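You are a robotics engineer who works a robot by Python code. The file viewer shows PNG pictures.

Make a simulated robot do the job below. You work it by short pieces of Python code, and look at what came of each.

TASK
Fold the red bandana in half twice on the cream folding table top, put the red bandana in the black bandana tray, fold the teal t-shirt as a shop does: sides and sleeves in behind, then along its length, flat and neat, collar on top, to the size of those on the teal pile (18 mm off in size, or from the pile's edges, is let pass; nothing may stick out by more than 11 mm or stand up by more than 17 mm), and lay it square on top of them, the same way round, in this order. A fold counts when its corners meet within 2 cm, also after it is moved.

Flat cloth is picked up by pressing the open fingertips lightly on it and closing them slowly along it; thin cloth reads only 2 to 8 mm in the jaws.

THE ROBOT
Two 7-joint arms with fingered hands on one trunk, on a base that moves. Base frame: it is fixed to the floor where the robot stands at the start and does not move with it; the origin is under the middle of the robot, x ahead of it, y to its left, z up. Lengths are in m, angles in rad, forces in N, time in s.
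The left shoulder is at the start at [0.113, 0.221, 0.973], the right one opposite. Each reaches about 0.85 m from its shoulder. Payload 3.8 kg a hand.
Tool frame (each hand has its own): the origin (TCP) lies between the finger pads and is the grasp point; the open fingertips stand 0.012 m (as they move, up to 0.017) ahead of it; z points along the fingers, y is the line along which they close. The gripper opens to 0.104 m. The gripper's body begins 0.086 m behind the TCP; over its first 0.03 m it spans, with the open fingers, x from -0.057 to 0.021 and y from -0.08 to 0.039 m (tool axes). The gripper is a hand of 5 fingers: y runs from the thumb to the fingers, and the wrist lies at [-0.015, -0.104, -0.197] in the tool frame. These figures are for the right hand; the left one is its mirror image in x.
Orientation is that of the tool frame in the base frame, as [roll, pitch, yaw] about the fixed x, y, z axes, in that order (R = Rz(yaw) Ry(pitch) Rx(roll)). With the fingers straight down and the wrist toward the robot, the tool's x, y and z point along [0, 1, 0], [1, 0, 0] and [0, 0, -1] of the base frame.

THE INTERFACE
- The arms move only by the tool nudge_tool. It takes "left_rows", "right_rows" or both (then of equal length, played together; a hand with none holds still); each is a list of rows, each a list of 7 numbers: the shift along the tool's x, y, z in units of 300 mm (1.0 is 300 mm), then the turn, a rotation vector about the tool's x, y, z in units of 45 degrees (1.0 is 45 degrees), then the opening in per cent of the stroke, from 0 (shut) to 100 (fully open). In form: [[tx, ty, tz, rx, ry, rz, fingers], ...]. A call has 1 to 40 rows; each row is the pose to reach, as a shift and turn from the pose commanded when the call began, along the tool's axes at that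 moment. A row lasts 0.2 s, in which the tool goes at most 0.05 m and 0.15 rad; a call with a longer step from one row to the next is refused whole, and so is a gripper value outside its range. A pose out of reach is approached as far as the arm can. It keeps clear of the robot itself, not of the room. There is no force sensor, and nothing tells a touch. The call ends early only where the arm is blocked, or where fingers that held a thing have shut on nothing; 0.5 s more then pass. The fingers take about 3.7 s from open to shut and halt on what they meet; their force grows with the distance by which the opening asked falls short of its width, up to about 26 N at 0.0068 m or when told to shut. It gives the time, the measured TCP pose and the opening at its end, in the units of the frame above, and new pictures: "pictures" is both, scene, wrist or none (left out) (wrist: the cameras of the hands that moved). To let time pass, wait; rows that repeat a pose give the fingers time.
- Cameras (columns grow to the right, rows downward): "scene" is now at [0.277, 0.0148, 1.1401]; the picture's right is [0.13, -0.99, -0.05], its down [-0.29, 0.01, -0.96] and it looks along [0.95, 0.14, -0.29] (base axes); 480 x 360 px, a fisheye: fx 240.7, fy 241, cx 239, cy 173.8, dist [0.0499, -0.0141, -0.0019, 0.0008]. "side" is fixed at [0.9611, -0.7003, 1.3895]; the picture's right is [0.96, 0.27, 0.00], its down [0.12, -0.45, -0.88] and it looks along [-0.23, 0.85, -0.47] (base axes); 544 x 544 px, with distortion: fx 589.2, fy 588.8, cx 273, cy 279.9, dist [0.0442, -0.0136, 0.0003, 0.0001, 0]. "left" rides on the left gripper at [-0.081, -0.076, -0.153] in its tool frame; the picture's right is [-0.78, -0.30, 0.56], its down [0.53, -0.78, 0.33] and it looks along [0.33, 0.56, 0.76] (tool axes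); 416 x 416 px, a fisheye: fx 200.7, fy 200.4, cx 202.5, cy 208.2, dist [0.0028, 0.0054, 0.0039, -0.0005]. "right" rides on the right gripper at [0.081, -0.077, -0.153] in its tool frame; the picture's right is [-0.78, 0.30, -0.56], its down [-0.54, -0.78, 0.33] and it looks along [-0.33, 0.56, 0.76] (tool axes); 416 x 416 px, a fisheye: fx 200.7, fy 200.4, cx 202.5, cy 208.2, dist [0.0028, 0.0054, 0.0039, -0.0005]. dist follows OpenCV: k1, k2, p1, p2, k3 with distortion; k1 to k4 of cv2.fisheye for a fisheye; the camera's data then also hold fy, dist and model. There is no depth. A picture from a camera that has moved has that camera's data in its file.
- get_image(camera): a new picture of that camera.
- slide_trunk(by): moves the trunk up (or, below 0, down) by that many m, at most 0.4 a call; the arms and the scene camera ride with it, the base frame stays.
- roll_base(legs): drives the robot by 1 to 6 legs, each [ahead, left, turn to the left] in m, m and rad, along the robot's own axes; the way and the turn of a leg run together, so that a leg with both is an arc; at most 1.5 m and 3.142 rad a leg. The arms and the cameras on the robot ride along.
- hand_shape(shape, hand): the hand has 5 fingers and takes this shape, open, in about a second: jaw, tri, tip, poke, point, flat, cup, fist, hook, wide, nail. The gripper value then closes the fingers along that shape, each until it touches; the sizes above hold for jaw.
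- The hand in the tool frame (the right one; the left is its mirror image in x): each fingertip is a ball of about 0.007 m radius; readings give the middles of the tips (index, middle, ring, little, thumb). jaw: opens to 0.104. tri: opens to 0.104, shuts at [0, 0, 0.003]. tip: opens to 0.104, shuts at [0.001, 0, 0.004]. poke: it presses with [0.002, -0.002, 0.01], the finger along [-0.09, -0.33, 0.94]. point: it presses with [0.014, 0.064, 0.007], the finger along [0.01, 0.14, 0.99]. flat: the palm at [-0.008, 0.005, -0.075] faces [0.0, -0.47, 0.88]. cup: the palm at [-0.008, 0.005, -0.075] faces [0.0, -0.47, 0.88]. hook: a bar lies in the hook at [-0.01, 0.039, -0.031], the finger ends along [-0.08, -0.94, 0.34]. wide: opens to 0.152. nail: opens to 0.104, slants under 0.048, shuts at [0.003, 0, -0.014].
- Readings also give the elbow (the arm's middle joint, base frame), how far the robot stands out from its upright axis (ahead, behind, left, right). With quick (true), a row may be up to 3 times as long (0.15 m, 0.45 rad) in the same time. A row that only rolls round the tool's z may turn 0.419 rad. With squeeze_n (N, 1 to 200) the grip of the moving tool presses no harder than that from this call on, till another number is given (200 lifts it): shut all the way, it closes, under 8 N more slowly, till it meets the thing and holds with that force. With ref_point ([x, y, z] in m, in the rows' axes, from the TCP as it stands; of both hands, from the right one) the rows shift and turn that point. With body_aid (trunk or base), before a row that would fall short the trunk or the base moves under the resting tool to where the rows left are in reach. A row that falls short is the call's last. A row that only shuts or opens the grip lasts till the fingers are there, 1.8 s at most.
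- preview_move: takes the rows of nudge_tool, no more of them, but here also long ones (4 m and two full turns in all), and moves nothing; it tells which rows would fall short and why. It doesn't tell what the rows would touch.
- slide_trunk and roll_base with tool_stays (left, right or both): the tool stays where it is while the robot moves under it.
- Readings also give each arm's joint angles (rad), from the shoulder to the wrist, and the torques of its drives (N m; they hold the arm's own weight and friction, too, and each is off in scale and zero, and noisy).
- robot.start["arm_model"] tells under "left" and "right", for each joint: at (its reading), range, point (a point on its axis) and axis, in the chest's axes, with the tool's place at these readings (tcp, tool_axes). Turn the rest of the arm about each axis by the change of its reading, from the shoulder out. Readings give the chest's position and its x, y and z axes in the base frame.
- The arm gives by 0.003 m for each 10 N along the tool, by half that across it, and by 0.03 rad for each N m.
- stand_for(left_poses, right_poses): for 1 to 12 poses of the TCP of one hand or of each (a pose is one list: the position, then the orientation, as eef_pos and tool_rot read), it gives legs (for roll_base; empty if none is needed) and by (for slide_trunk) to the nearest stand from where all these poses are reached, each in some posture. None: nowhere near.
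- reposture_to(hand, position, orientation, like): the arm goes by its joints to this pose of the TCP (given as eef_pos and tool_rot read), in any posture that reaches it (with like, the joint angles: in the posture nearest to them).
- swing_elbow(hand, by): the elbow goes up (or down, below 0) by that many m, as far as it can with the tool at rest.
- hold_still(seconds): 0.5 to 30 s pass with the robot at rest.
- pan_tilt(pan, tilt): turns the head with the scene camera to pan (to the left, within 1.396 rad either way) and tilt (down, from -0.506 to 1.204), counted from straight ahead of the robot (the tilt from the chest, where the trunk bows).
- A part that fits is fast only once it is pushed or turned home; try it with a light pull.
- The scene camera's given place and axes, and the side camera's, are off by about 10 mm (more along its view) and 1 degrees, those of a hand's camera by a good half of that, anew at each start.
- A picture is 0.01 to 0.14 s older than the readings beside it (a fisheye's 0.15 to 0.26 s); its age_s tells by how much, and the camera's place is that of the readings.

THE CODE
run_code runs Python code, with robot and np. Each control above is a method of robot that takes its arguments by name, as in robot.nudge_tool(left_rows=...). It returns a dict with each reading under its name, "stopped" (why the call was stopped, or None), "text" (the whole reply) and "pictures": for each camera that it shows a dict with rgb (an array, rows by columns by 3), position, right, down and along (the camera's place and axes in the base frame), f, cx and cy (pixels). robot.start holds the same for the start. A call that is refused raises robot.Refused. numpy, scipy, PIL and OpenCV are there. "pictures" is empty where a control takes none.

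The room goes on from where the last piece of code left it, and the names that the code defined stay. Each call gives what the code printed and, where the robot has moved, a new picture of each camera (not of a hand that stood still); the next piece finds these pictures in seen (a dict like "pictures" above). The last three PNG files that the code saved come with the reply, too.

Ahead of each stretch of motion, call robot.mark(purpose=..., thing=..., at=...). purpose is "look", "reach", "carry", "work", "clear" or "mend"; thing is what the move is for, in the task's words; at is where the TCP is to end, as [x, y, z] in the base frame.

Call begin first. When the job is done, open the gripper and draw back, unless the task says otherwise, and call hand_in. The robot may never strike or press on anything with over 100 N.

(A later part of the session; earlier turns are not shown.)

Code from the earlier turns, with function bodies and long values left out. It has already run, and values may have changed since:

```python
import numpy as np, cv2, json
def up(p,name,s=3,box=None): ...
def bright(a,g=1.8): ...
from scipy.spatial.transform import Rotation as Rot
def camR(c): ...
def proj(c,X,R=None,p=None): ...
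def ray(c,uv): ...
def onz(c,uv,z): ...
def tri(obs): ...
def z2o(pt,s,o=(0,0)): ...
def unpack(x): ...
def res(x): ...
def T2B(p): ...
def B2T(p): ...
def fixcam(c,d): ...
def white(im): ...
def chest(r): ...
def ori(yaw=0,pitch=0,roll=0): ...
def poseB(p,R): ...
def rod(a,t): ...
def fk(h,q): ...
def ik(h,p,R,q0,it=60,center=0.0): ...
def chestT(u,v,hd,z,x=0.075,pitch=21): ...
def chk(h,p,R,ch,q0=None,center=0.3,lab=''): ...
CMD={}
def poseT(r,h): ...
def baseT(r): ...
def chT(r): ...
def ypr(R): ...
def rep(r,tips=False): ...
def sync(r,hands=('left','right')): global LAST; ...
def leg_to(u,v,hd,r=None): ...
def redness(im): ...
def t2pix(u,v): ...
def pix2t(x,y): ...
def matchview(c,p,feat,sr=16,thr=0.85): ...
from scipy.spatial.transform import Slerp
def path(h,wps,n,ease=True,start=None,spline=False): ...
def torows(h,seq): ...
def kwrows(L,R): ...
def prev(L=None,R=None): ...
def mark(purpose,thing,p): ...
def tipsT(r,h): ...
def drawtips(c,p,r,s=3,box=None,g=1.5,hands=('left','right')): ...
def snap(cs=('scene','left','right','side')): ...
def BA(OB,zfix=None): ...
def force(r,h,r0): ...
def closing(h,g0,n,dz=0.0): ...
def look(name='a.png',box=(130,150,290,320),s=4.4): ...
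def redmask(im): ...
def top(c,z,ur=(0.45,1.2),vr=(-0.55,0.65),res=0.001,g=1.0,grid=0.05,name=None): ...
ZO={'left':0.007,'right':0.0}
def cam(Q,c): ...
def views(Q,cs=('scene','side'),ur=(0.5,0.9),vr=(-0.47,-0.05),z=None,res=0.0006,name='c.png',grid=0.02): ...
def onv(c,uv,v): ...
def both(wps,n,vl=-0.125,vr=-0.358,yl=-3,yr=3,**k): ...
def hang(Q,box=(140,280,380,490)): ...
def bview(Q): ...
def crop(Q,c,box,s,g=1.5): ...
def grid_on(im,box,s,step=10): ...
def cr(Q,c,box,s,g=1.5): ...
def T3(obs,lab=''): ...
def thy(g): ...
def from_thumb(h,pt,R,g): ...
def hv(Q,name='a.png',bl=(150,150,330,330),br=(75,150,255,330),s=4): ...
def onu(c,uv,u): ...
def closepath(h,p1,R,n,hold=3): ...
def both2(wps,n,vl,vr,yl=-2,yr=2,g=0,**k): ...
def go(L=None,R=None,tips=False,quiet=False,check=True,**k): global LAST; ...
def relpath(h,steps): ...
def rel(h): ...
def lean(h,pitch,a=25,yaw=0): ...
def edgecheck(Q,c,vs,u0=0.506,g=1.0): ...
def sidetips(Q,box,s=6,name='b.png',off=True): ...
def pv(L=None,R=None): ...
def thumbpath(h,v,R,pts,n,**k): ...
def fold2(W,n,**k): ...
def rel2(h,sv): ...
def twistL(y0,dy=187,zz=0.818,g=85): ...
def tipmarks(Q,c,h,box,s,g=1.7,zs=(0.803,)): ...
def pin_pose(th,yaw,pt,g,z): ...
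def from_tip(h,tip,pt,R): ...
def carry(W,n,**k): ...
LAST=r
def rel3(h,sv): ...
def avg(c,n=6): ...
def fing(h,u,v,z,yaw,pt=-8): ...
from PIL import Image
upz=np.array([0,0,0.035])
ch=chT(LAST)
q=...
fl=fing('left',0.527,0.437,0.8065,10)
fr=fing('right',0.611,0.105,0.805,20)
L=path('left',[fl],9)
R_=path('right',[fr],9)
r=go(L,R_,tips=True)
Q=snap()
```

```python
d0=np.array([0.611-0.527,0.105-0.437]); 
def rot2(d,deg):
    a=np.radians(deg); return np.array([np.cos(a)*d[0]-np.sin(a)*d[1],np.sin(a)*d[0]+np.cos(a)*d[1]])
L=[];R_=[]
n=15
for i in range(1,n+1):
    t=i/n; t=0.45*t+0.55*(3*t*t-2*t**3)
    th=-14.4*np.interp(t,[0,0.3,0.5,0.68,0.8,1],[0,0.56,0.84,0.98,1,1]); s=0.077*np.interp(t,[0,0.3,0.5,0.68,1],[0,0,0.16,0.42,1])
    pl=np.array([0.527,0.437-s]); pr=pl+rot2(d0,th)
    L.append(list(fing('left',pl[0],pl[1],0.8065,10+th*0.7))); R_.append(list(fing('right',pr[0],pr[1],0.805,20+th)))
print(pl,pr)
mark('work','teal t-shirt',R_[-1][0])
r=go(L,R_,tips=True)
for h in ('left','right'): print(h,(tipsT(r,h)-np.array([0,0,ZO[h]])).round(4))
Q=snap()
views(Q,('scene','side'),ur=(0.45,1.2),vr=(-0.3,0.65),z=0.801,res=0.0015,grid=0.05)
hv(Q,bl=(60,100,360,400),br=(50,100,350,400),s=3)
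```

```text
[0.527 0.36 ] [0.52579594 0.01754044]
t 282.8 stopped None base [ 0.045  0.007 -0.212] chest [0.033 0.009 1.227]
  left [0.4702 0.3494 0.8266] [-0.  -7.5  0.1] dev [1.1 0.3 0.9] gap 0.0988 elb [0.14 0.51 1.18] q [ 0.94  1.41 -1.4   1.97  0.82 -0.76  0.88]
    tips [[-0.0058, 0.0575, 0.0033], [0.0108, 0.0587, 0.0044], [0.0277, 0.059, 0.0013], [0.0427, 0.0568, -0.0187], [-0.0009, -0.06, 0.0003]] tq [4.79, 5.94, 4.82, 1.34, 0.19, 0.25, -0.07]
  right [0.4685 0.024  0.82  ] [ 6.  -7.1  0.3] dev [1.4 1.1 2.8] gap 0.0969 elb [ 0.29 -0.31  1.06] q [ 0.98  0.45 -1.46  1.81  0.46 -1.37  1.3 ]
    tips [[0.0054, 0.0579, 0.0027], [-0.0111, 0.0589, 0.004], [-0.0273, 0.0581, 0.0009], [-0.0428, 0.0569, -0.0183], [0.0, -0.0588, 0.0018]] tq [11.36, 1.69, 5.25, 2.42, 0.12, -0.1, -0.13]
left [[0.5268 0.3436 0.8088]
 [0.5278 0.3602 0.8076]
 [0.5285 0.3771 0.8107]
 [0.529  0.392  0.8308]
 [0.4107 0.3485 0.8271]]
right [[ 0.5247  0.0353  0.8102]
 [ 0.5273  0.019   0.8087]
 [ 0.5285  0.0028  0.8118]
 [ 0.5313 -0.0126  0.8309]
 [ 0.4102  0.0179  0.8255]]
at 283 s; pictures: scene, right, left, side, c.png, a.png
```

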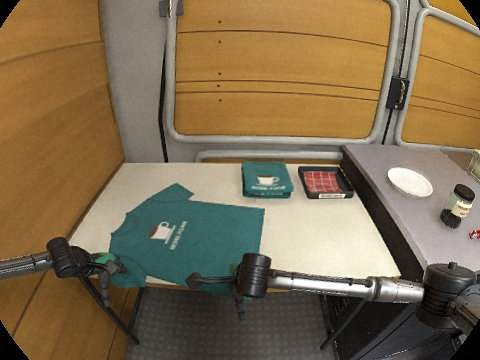

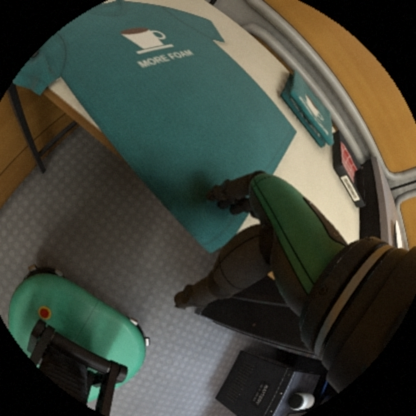

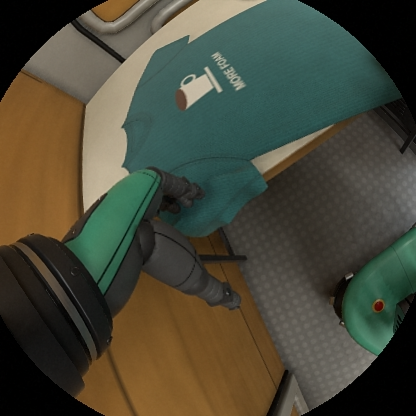

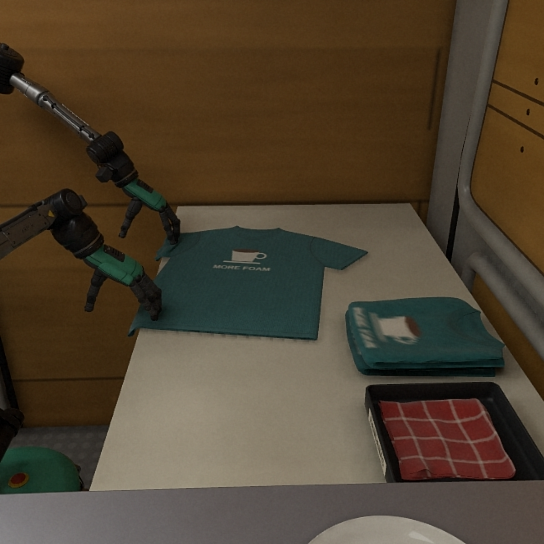

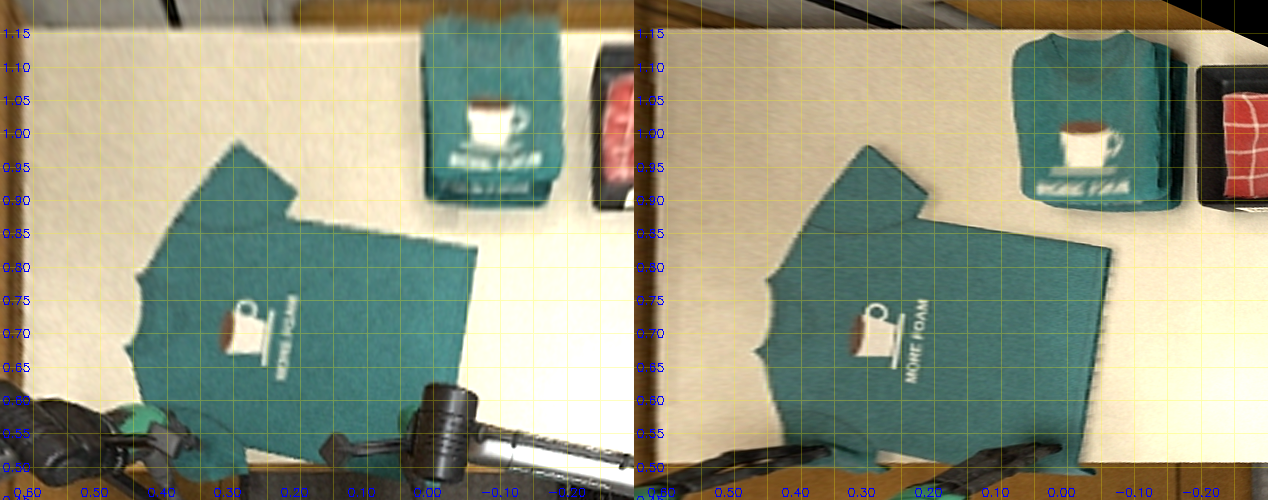

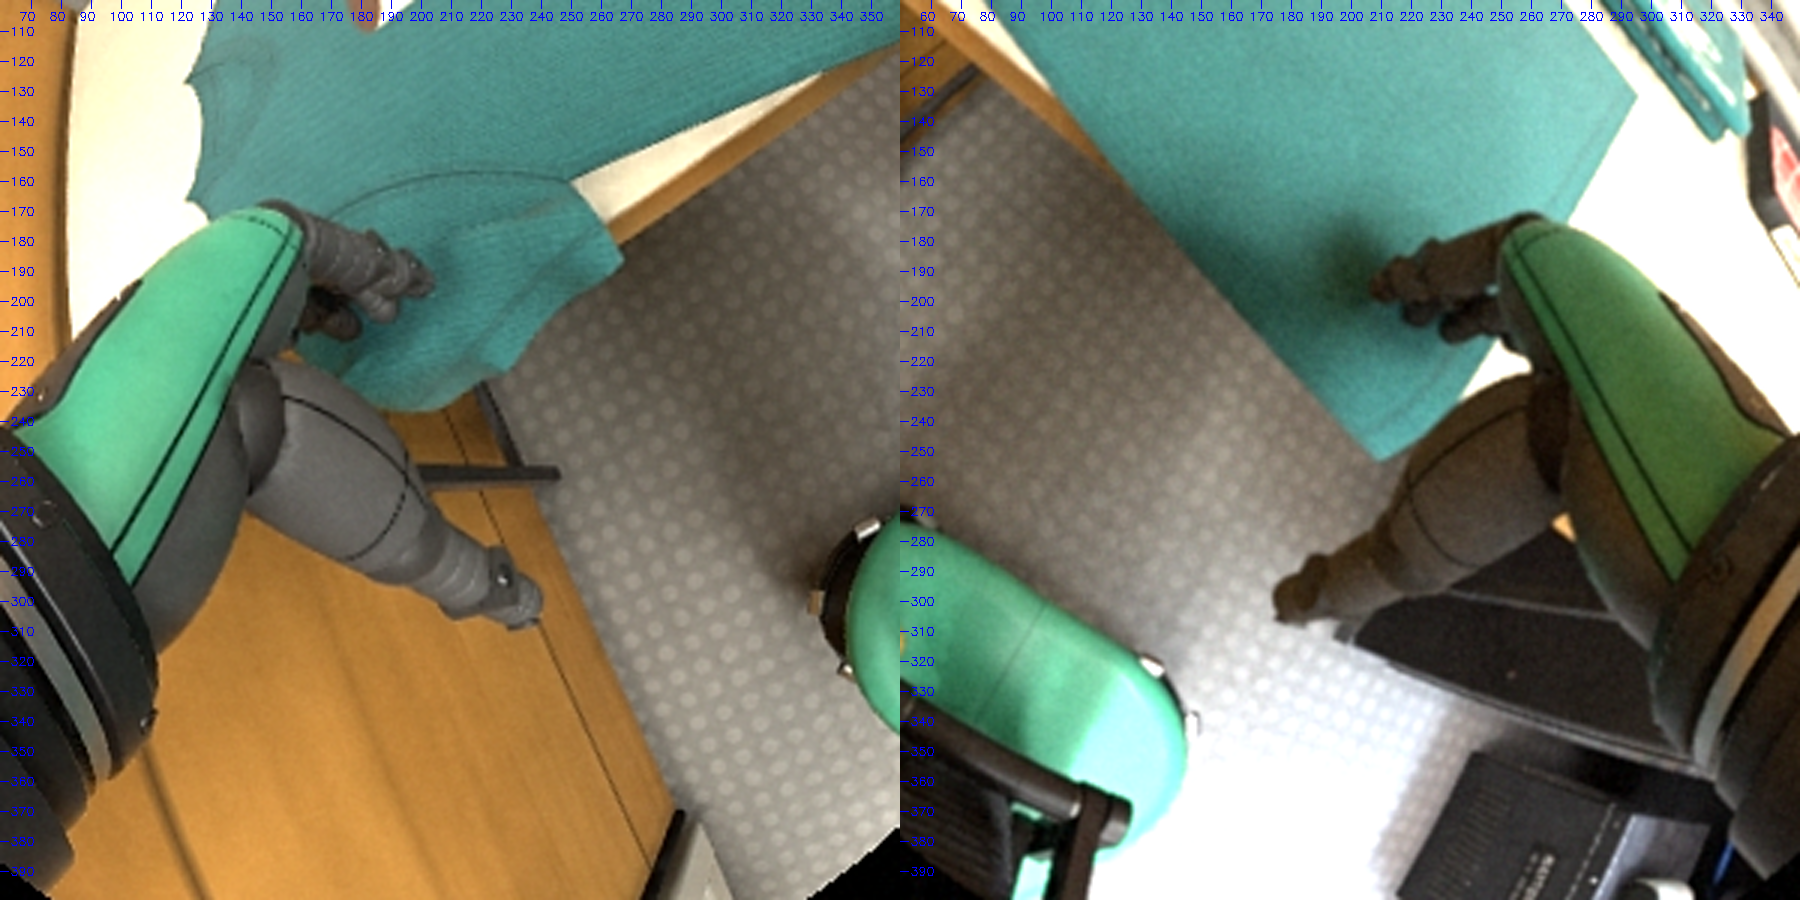

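```python
A={c:avg(c,5) for c in ('scene','side','right','left')}
print(type(A['scene']))
Q=A
a=np.hstack([cr(Q,'scene',(90,240,170,310),10,1.5),cr(Q,'scene',(190,240,270,310),10,1.5)])
Image.fromarray(a).save('a.png')
a=np.hstack([cr(Q,'side',(140,215,200,285),10,2.2),cr(Q,'side',(110,285,170,355),10,2.2),cr(Q,'right',(5,45,75,115),10,2.2)])
Image.fromarray(a).save('b.png')
```

```text
<class 'dict'>
at 287 s; pictures: a.png, b.png
```

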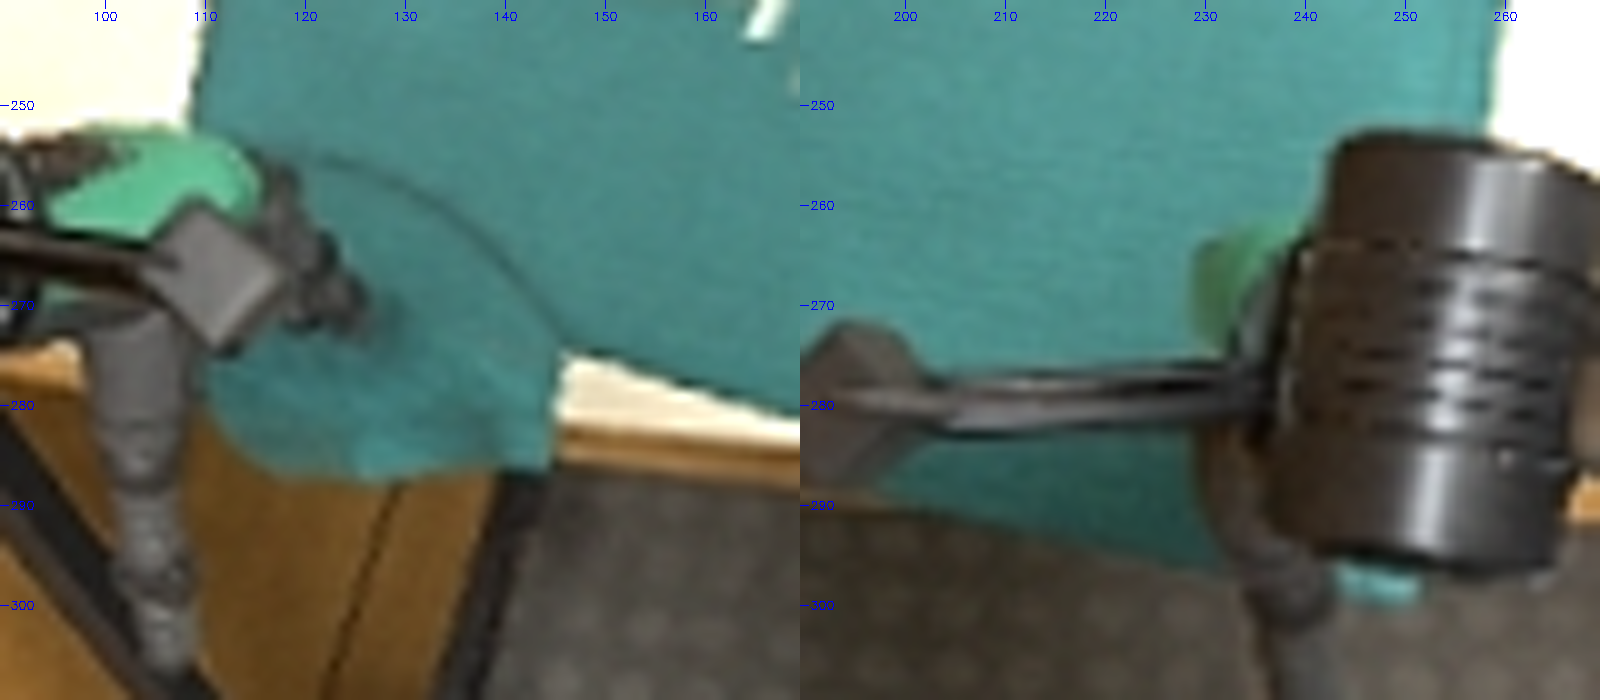

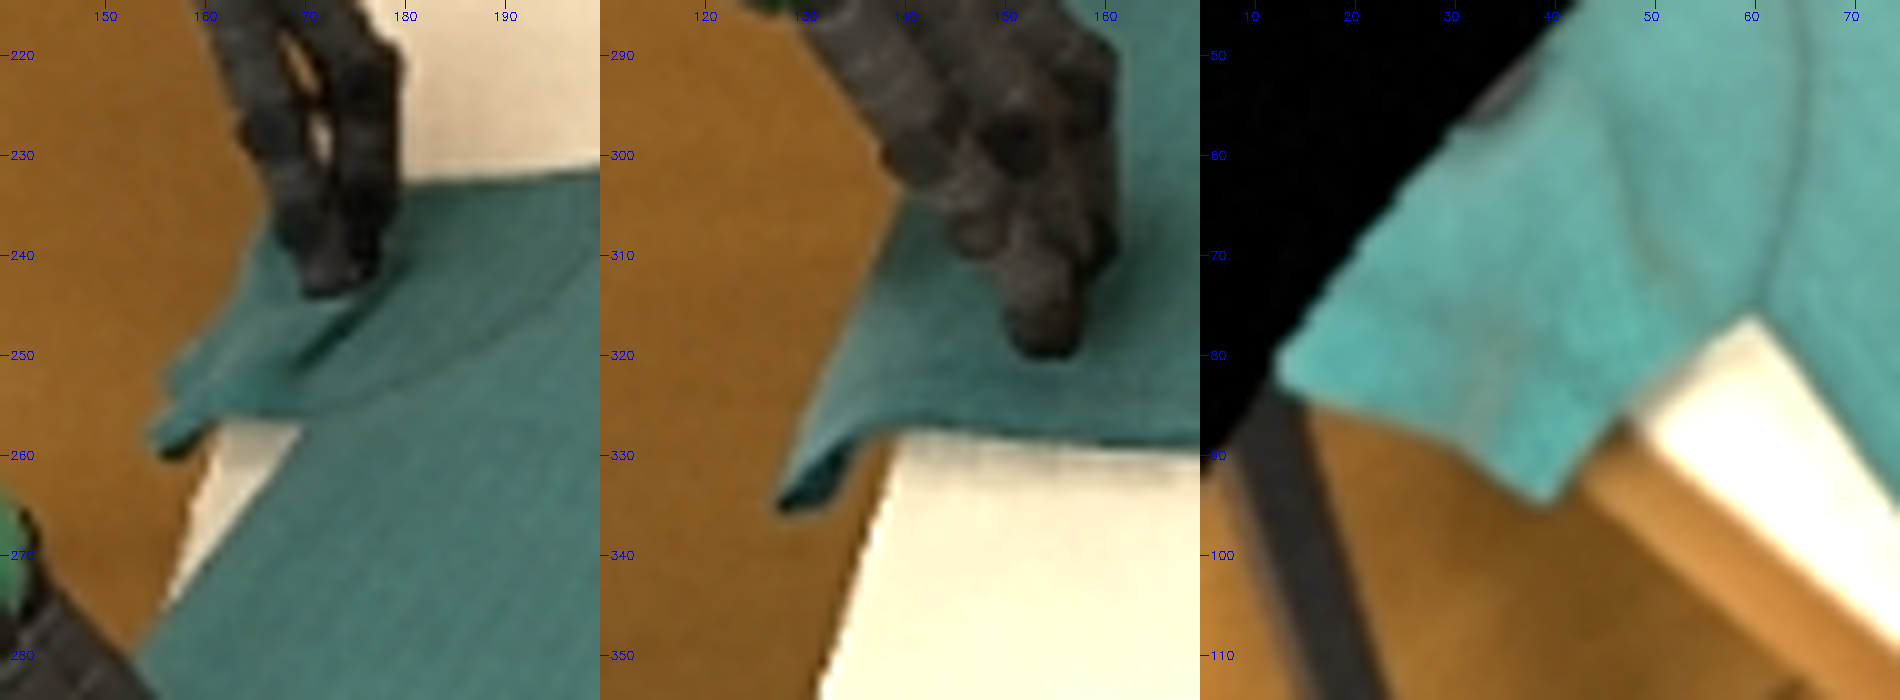

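```python
sc,sd,cl,crr=[cam(Q,c) for c in ('scene','side','left','right')]
T3([(sc,(251.5,299.7)),(sd,(127,335.5)),(crr,(209,253.5))],'hem corner')
T3([(sc,(251.5,299.7)),(sd,(127,335.5))],'hem corner 2')
T3([(sc,(144.5,286.5)),(sd,(155.5,259.5)),(crr,(39,95)),(cl,(267.5,186.5))],'cuff low')
T3([(sc,(126,287.5)),(sd,(156,253)),(cl,(228,224))],'cuff mid')
T3([(sc,(117,286.5)),(cl,(200,236.5))],'tip?')
T3([(sc,(145.7,274.3)),(sd,(169.5,257)),(crr,(60,76)),(cl,(249,160))],'armpit')
Image.fromarray(np.hstack([cr(Q,'left',(150,160,280,260),7,2.0),cr(Q,'right',(160,180,260,280),7,2.0)])).save('a.png')
ch=chT(LAST)
for pt in (60,66,72):
    R=ori(0,pt)
    chk('left',from_thumb('left',(0.495,0.36,0.745),R,70),R,ch,LAST['left_joint angles'])
    chk('right',from_thumb('right',(0.495,0.0,0.745),R,70),R,ch,LAST['right_joint angles'])
```

```text
hem corner [ 0.4793 -0.0106  0.7803] [array([-0.2,  0.3]), array([-0.6,  0.3]), array([ 0.9, -1.2])]
hem corner 2 [ 0.4802 -0.0109  0.7809] [array([-0.1, -0.1]), array([-0.2,  0.1])]
cuff low [0.4926 0.2782 0.7967] [array([0.4, 0. ]), array([-0.2,  0.6]), array([-0., -2.]), array([0.2, 0.8])]
cuff mid [0.4857 0.3357 0.7881] [array([0.4, 0.2]), array([ 0.1, -0.2]), array([-0.5,  0.4])]
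tip? [0.507  0.3914 0.747 ] [array([-0.4,  0.1]), array([ 0.5, -0.7])]
armpit [0.5262 0.2796 0.804 ] [array([1.1, 0.8]), array([ 0.4, -0.3]), array([-0.5, -1.6]), array([-0.8,  0.8])]
 l [0.51 0.36 0.79] err 0.000 q [ 0.37  1.07 -1.33  1.48 -1.51 -1.17  2.72] marg 0.29 j7 elb [0.13 0.47 1.07]
 r [0.51 0.   0.78] err 0.000 q [ 0.51  0.32 -1.53  1.34 -1.3  -1.36  2.09] marg 0.64 j6 elb [ 0.19 -0.28  0.97]
 l [0.51 0.36 0.79] err 0.000 q [ 0.36  1.01 -1.35  1.38 -1.58 -1.29  2.77] marg 0.23 j7 elb [0.13 0.46 1.06]
 r [0.51 0.   0.79] err 0.000 q [ 0.48  0.28 -1.52  1.24 -1.43 -1.42  2.17] marg 0.59 j6 elb [ 0.19 -0.27  0.96]
 l [0.51 0.36 0.8 ] err 0.000 q [ 0.36  0.95 -1.36  1.27 -1.64 -1.41  2.82] marg 0.18 j7 elb [0.14 0.45 1.04]
 r [0.51 0.   0.79] err 0.000 q [ 0.45  0.23 -1.51  1.12 -1.56 -1.48  2.25] marg 0.53 j6 elb [ 0.18 -0.25  0.96]
at 287 s; pictures: a.png
```

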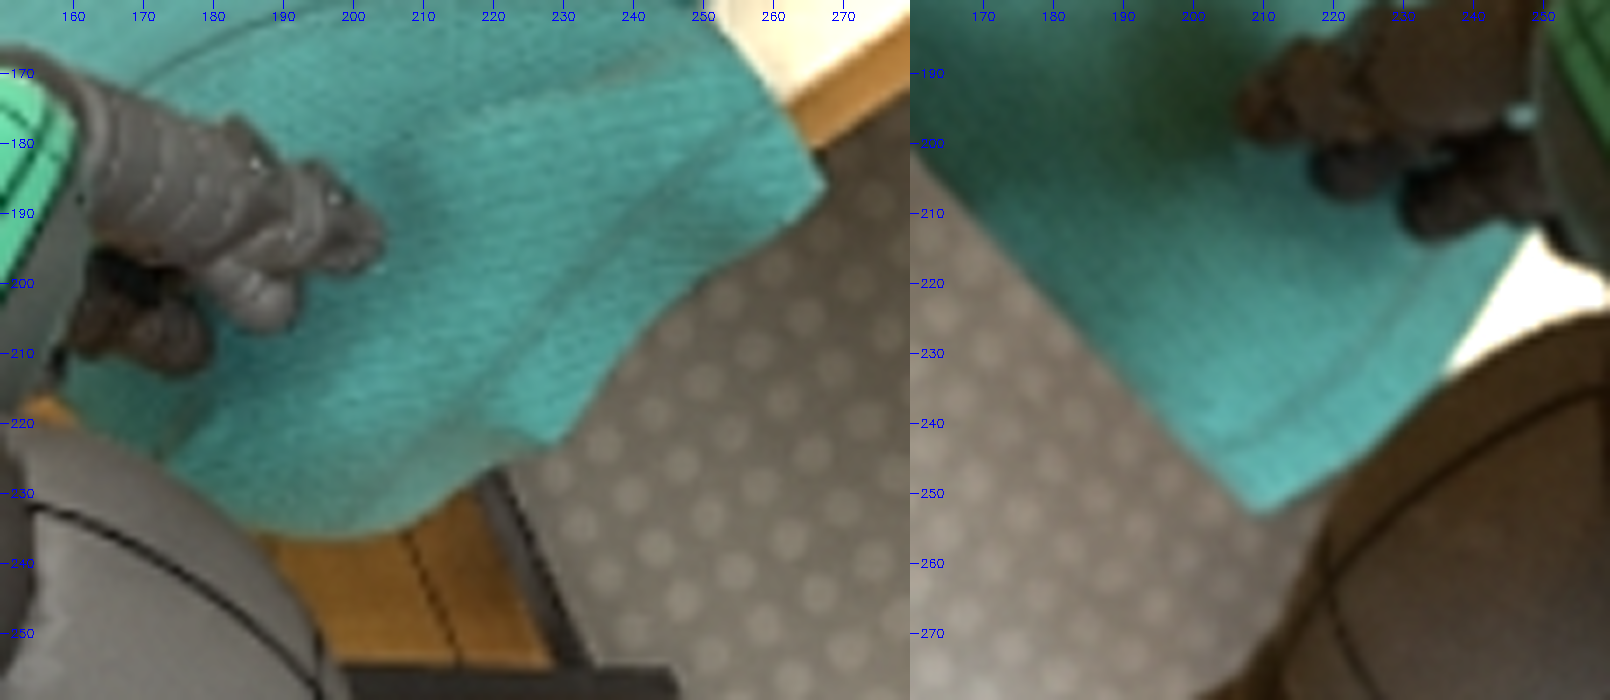

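```python
RG=ori(0,66)
vL,vR=0.378,0.004
def pivot_to(h,v,n=15):
    p0,R0,g0=CMD[h]
    f0=p0+R0@np.array([0,0.059,0.004])
    p1=from_thumb(h,(0.462,v,0.737),RG,84); f1=p1+RG@np.array([0,0.051,0.004])
    sl=Slerp([0,1],Rot.from_matrix([R0,RG])); out=[]
    for i in range(1,n+1):
        t=i/n; s=0.45*t+0.55*(3*t*t-2*t**3)
        R=sl(s).as_matrix(); g=100-16*s
        f=f0+(f1-f0)*np.array([np.interp(s,[0,.12,1],[0,0,1]),np.interp(s,[0,.12,1],[0,0,1]),np.interp(s,[0,.06,.25,1],[0,0.45,1,1])])
        out.append([f-R@np.array([0,0.059-0.008*s,0.004]),R,g])
    print(h,'fingers from',f0.round(3),'to',f1.round(3))
    return out
L=pivot_to('left',vL,14); R_=pivot_to('right',vR,14)
q=LAST['left_joint angles']
for i in (2,5,8,11,13): q=chk('left',L[i][0],L[i][1],ch,q)
q=LAST['right_joint angles']
for i in (2,5,8,11,13): q=chk('right',R_[i][0],R_[i][1],ch,q)
mark('reach','teal t-shirt',L[-1][0])
r=go(L,R_,tips=True)
for h in ('left','right'): print(h,(tipsT(r,h)-np.array([0,0,ZO[h]])).round(4))
Q=snap()
hv(Q,bl=(120,120,340,340),br=(70,120,290,340),s=4)
sidetips(Q,(90,220,220,380),6)
```

```text
left fingers from [0.527 0.349 0.814] to [0.505 0.378 0.837]
right fingers from [0.525 0.028 0.805] to [0.505 0.004 0.83 ]
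 l [0.47 0.35 0.83] err 0.000 q [ 0.82  1.49 -1.38  2.06  0.4  -0.61  1.22] marg 0.45 j4 elb [0.11 0.52 1.19]
 l [0.47 0.36 0.82] err 0.000 q [ 0.6   1.51 -1.39  2.06 -0.58 -0.63  2.05] marg 0.46 j4 elb [0.1  0.52 1.19]
 l [0.47 0.37 0.8 ] err 0.000 q [ 0.38  1.36 -1.37  1.85 -1.22 -0.95  2.53] marg 0.47 j7 elb [0.11 0.51 1.14]
 l [0.48 0.37 0.8 ] err 0.000 q [ 0.26  1.16 -1.29  1.56 -1.53 -1.21  2.73] marg 0.28 j7 elb [0.11 0.49 1.09]
 l [0.48 0.38 0.79] err 0.000 q [ 0.22  1.06 -1.24  1.41 -1.64 -1.32  2.8 ] marg 0.20 j7 elb [0.11 0.47 1.06]
 r [0.47 0.02 0.82] err 0.000 q [ 0.95  0.48 -1.53  1.91  0.19 -1.39  1.44] marg 0.61 j4 elb [ 0.28 -0.32  1.05]
 r [0.47 0.02 0.81] err 0.000 q [ 0.74  0.49 -1.55  1.92 -0.36 -1.38  1.56] marg 0.60 j4 elb [ 0.24 -0.33  1.01]
 r [0.47 0.01 0.8 ] err 0.000 q [ 0.49  0.45 -1.49  1.73 -0.97 -1.31  1.75] marg 0.70 j6 elb [ 0.19 -0.31  0.97]
 r [0.48 0.01 0.79] err 0.000 q [ 0.33  0.35 -1.39  1.45 -1.45 -1.31  2.01] marg 0.70 j6 elb [ 0.15 -0.28  0.95]
 r [0.48 0.   0.79] err 0.000 q [ 0.28  0.28 -1.31  1.29 -1.66 -1.33  2.14] marg 0.68 j2 elb [ 0.14 -0.26  0.94]
t 290.7 stopped None base [ 0.045  0.007 -0.212] chest [0.034 0.009 1.227]
  left [0.481  0.3779 0.7915] [-0.2 65.7  0. ] dev [ 0.7 -0.1 -0.9] gap 0.0855 elb [0.14 0.47 1.08] q [ 0.49  1.08 -1.61  1.42 -1.5  -1.43  2.8 ]
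    tips [[-0.0065, 0.0512, 0.0046], [0.0107, 0.0505, 0.0037], [0.0269, 0.0518, -0.0005], [0.0426, 0.0523, -0.0159], [0.0001, -0.0519, 0.0036]] tq [4.74, 9.74, 3.42, 0.94, -0.37, -0.99, 0.06]
  right [0.4814 0.0038 0.7848] [-0.1 65.6  0.3] dev [ 1.1 -0.2 -0.6] gap 0.0851 elb [ 0.23 -0.26  0.98] q [ 0.7   0.26 -1.92  1.31 -1.13 -1.68  2.2 ]
    tips [[0.0056, 0.0511, 0.0038], [-0.0106, 0.0516, 0.0039], [-0.0288, 0.052, 0.0004], [-0.0413, 0.0497, -0.0156], [-0.0002, -0.0515, 0.003]] tq [10.38, -1.83, 3.78, 3.51, -0.62, -0.56, -0.02]
left [[0.5062 0.3713 0.8293]
 [0.5052 0.3885 0.829 ]
 [0.502  0.4047 0.8319]
 [0.4882 0.4205 0.8387]
 [0.4629 0.378  0.7357]]
right [[ 0.5059  0.0094  0.8298]
 [ 0.5063 -0.0068  0.8302]
 [ 0.5033 -0.025   0.8319]
 [ 0.4878 -0.0375  0.8364]
 [ 0.4628  0.0037  0.7367]]
at 291 s; pictures: scene, right, left, side, a.png, b.png
```

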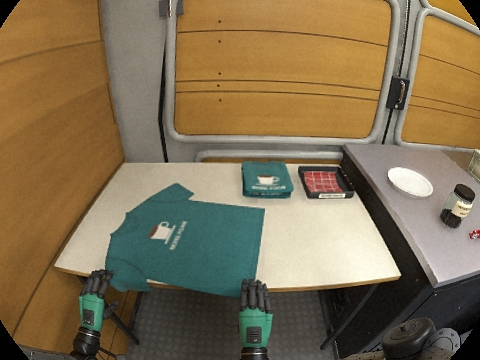

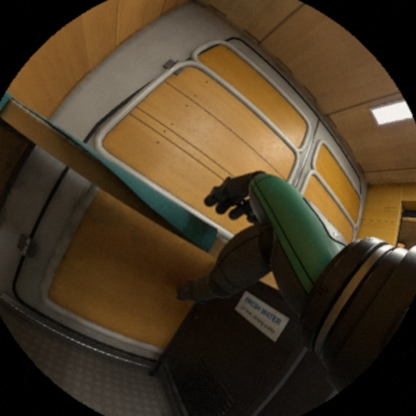

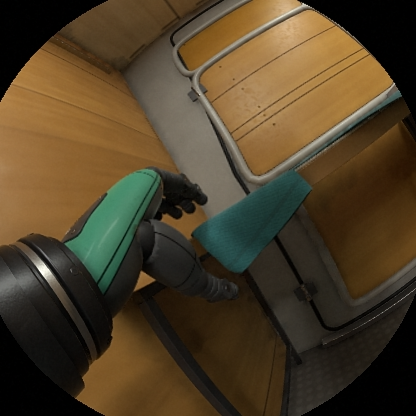

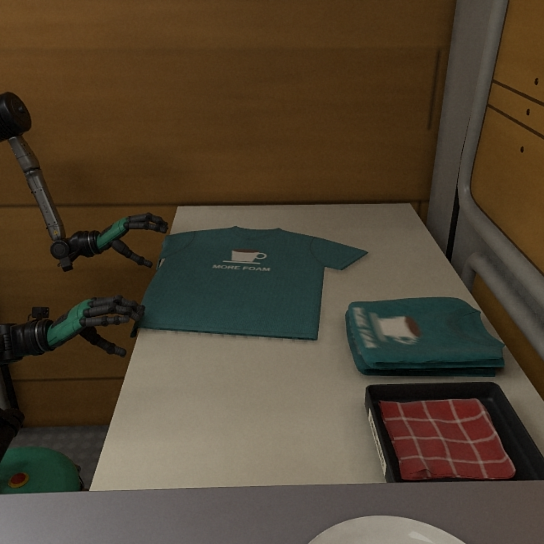

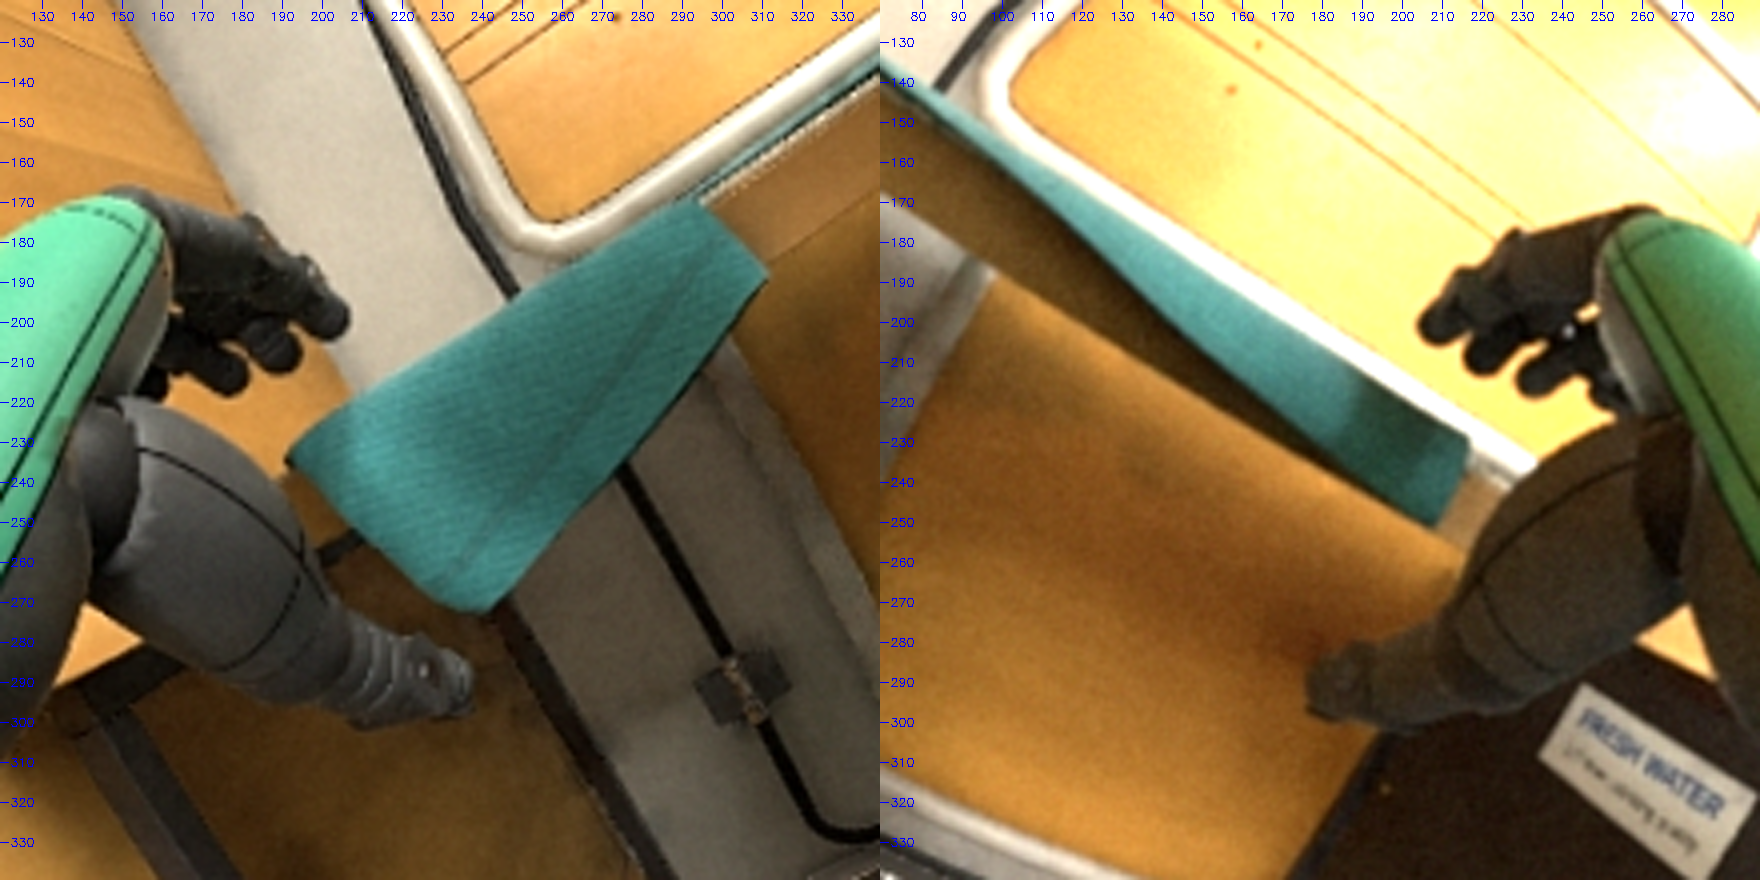

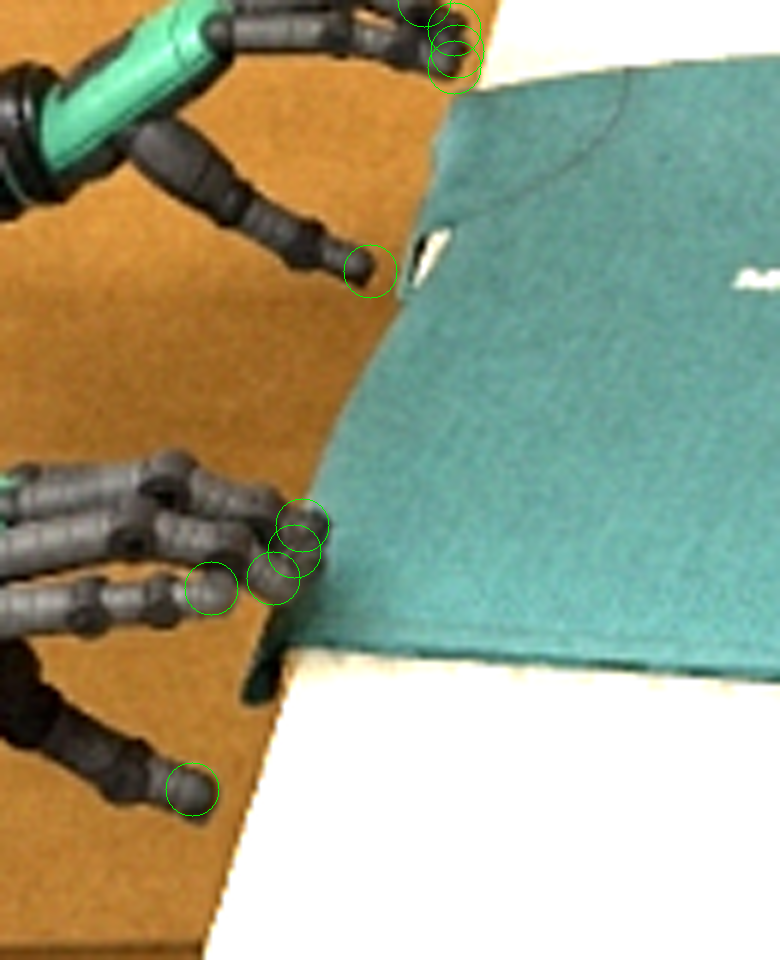

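```python
sc,sd,cl,crr=[cam(Q,c) for c in ('scene','side','left','right')]
for u in (0.485,0.495,0.505):
    print(u,'tip',onu(cl,(239,272.5),u).round(4),'cufflow',onu(cl,(311,188),u).round(4),'topL',onu(cl,(191,234),u).round(4),'topR',onu(cl,(294,169),u).round(4))
    print(u,'hem',onu(crr,(208,251),u).round(4),onu(crr,(216.5,229),u).round(4))
T3([(crr,(208,251)),(sd,(131,336.5))],'hem')
Image.fromarray(np.hstack([cr(Q,'scene',(90,240,170,310),10,1.5),cr(Q,'right',(0,70,70,140),10,2.2)])).save('a.png')
views(Q,('scene','side'),ur=(0.45,1.05),vr=(-0.15,0.55),z=0.802,res=0.001,grid=0.05)
```

```text
0.485 tip [0.485  0.3699 0.7449] cufflow [0.485  0.2744 0.7768] topL [0.485  0.393  0.8006] topR [0.485  0.2778 0.7985]
0.485 hem [ 0.485  -0.0097  0.7794] [ 0.485  -0.0059  0.8035]
0.495 tip [0.495  0.3737 0.7429] cufflow [0.495  0.2728 0.7766] topL [0.495  0.398  0.8018] topR [0.495  0.2764 0.7995]
0.495 hem [ 0.495  -0.0148  0.7796] [ 0.495  -0.0108  0.805 ]
0.505 tip [0.505  0.3775 0.7409] cufflow [0.505  0.2713 0.7764] topL [0.505  0.4031 0.8029] topR [0.505  0.2751 0.8006]
0.505 hem [ 0.505  -0.02    0.7798] [ 0.505  -0.0157  0.8064]
hem [ 0.4879 -0.0113  0.7793] [array([0. , 0.2]), array([ 0. , -0.1])]
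at 291 s; pictures: a.png, c.png
```

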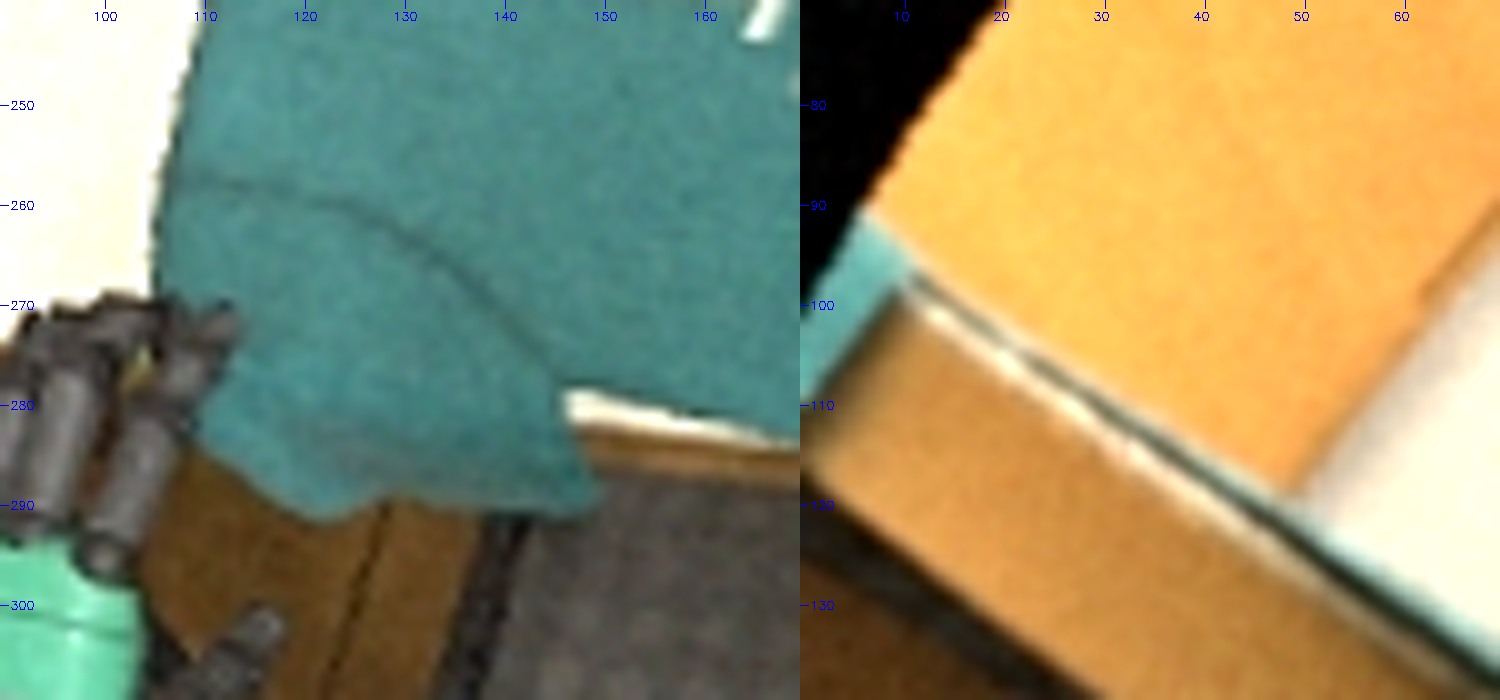

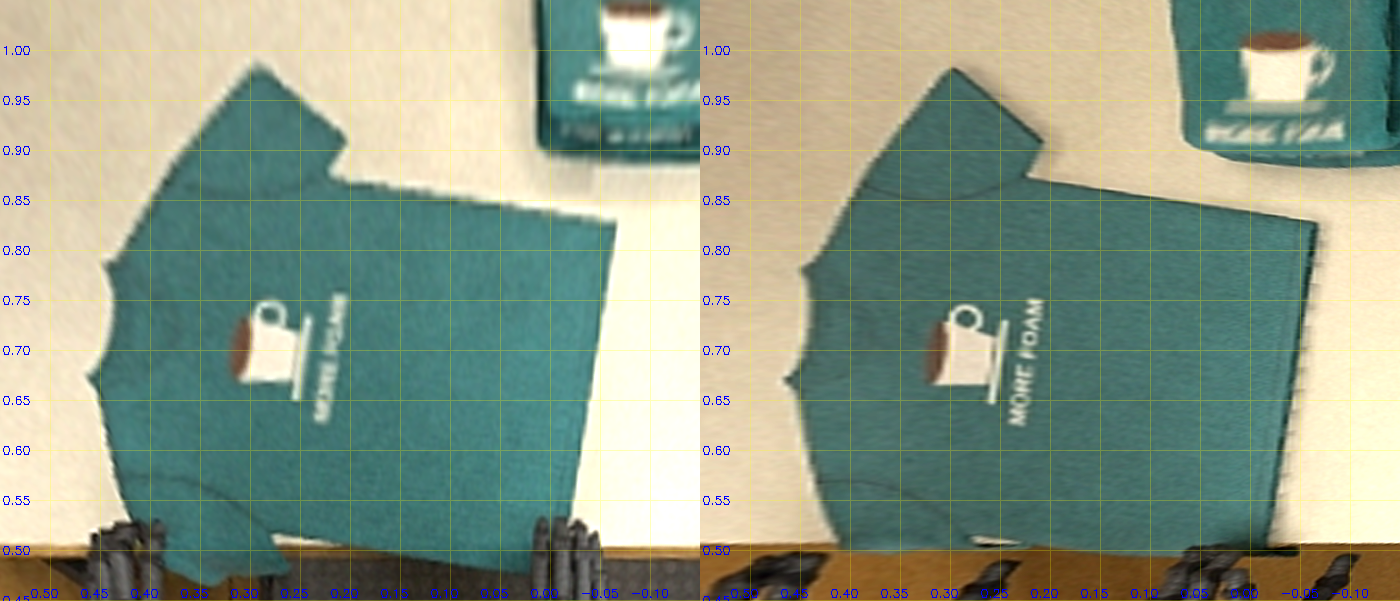

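```python
T3([(cl,(239,272.5)),(sc,(122,291.3))],'tip')
vL,vR=0.366,0.006
L=thumbpath('left',vL,RG,[(0.472,0.722,88),(0.500,0.720,88),(0.511,0.728,86),(0.508,0.745,74),(0.495,0.756,64),(0.481,0.768,50),(0.473,0.776,38)],16,ease=False)
R_=thumbpath('right',vR,RG,[(0.478,0.738,82),(0.495,0.742,76),(0.4985,0.755,64),(0.4975,0.766,54),(0.492,0.777,44),(0.488,0.787,36)],16,ease=False)
mark('reach','teal t-shirt',L[-1][0])
r=go(L,R_,tips=True)
for h in ('left','right'): print(h,(tipsT(r,h)-np.array([0,0,ZO[h]])).round(4))
Q=snap()
hv(Q,bl=(140,140,320,320),br=(100,140,280,320),s=5)
sidetips(Q,(90,220,220,380),6)
```

```text
tip [0.4962 0.3723 0.7421] [array([ 1.8, -0.3]), array([-0.6, -0.1])]
t 294.3 stopped None base [ 0.045  0.007 -0.212] chest [0.034 0.009 1.227]
  left [0.4822 0.3664 0.8084] [-0.2 65.6  0. ] dev [ 0.7  0.4 -1.2] gap 0.0389 elb [0.14 0.48 1.08] q [ 0.48  1.12 -1.58  1.51 -1.5  -1.4   2.74]
    tips [[-0.006, 0.0252, 0.0037], [0.0106, 0.0268, 0.0038], [0.0274, 0.0242, -0.0002], [0.0431, 0.0259, -0.0117], [0.0003, -0.0263, 0.003]] tq [4.58, 9.59, 3.63, 1.41, -0.41, -1.04, 0.06]
  right [0.4968 0.0055 0.8121] [-0.  65.6  0.1] dev [ 0.7 -0.5 -0.5] gap 0.0367 elb [ 0.25 -0.27  1.  ] q [ 0.75  0.3  -1.9   1.4  -1.1  -1.66  2.14]
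    tips [[0.006, 0.0236, 0.0046], [-0.0112, 0.0256, 0.0037], [-0.0276, 0.0247, 0.0002], [-0.0436, 0.0261, -0.0118], [0.0001, -0.024, 0.0026]] tq [10.95, -2.41, 4.33, 3.14, -0.69, -0.52, -0.01]
left [[0.496  0.3604 0.8228]
 [0.4968 0.377  0.8242]
 [0.4921 0.3938 0.8235]
 [0.4824 0.4095 0.8298]
 [0.4741 0.3668 0.7762]]
right [[ 0.5107  0.0115  0.8317]
 [ 0.5108 -0.0057  0.8339]
 [ 0.5072 -0.0221  0.8345]
 [ 0.4969 -0.0381  0.8407]
 [ 0.4893  0.0056  0.7892]]
at 295 s; pictures: scene, right, left, side, a.png, b.png
```

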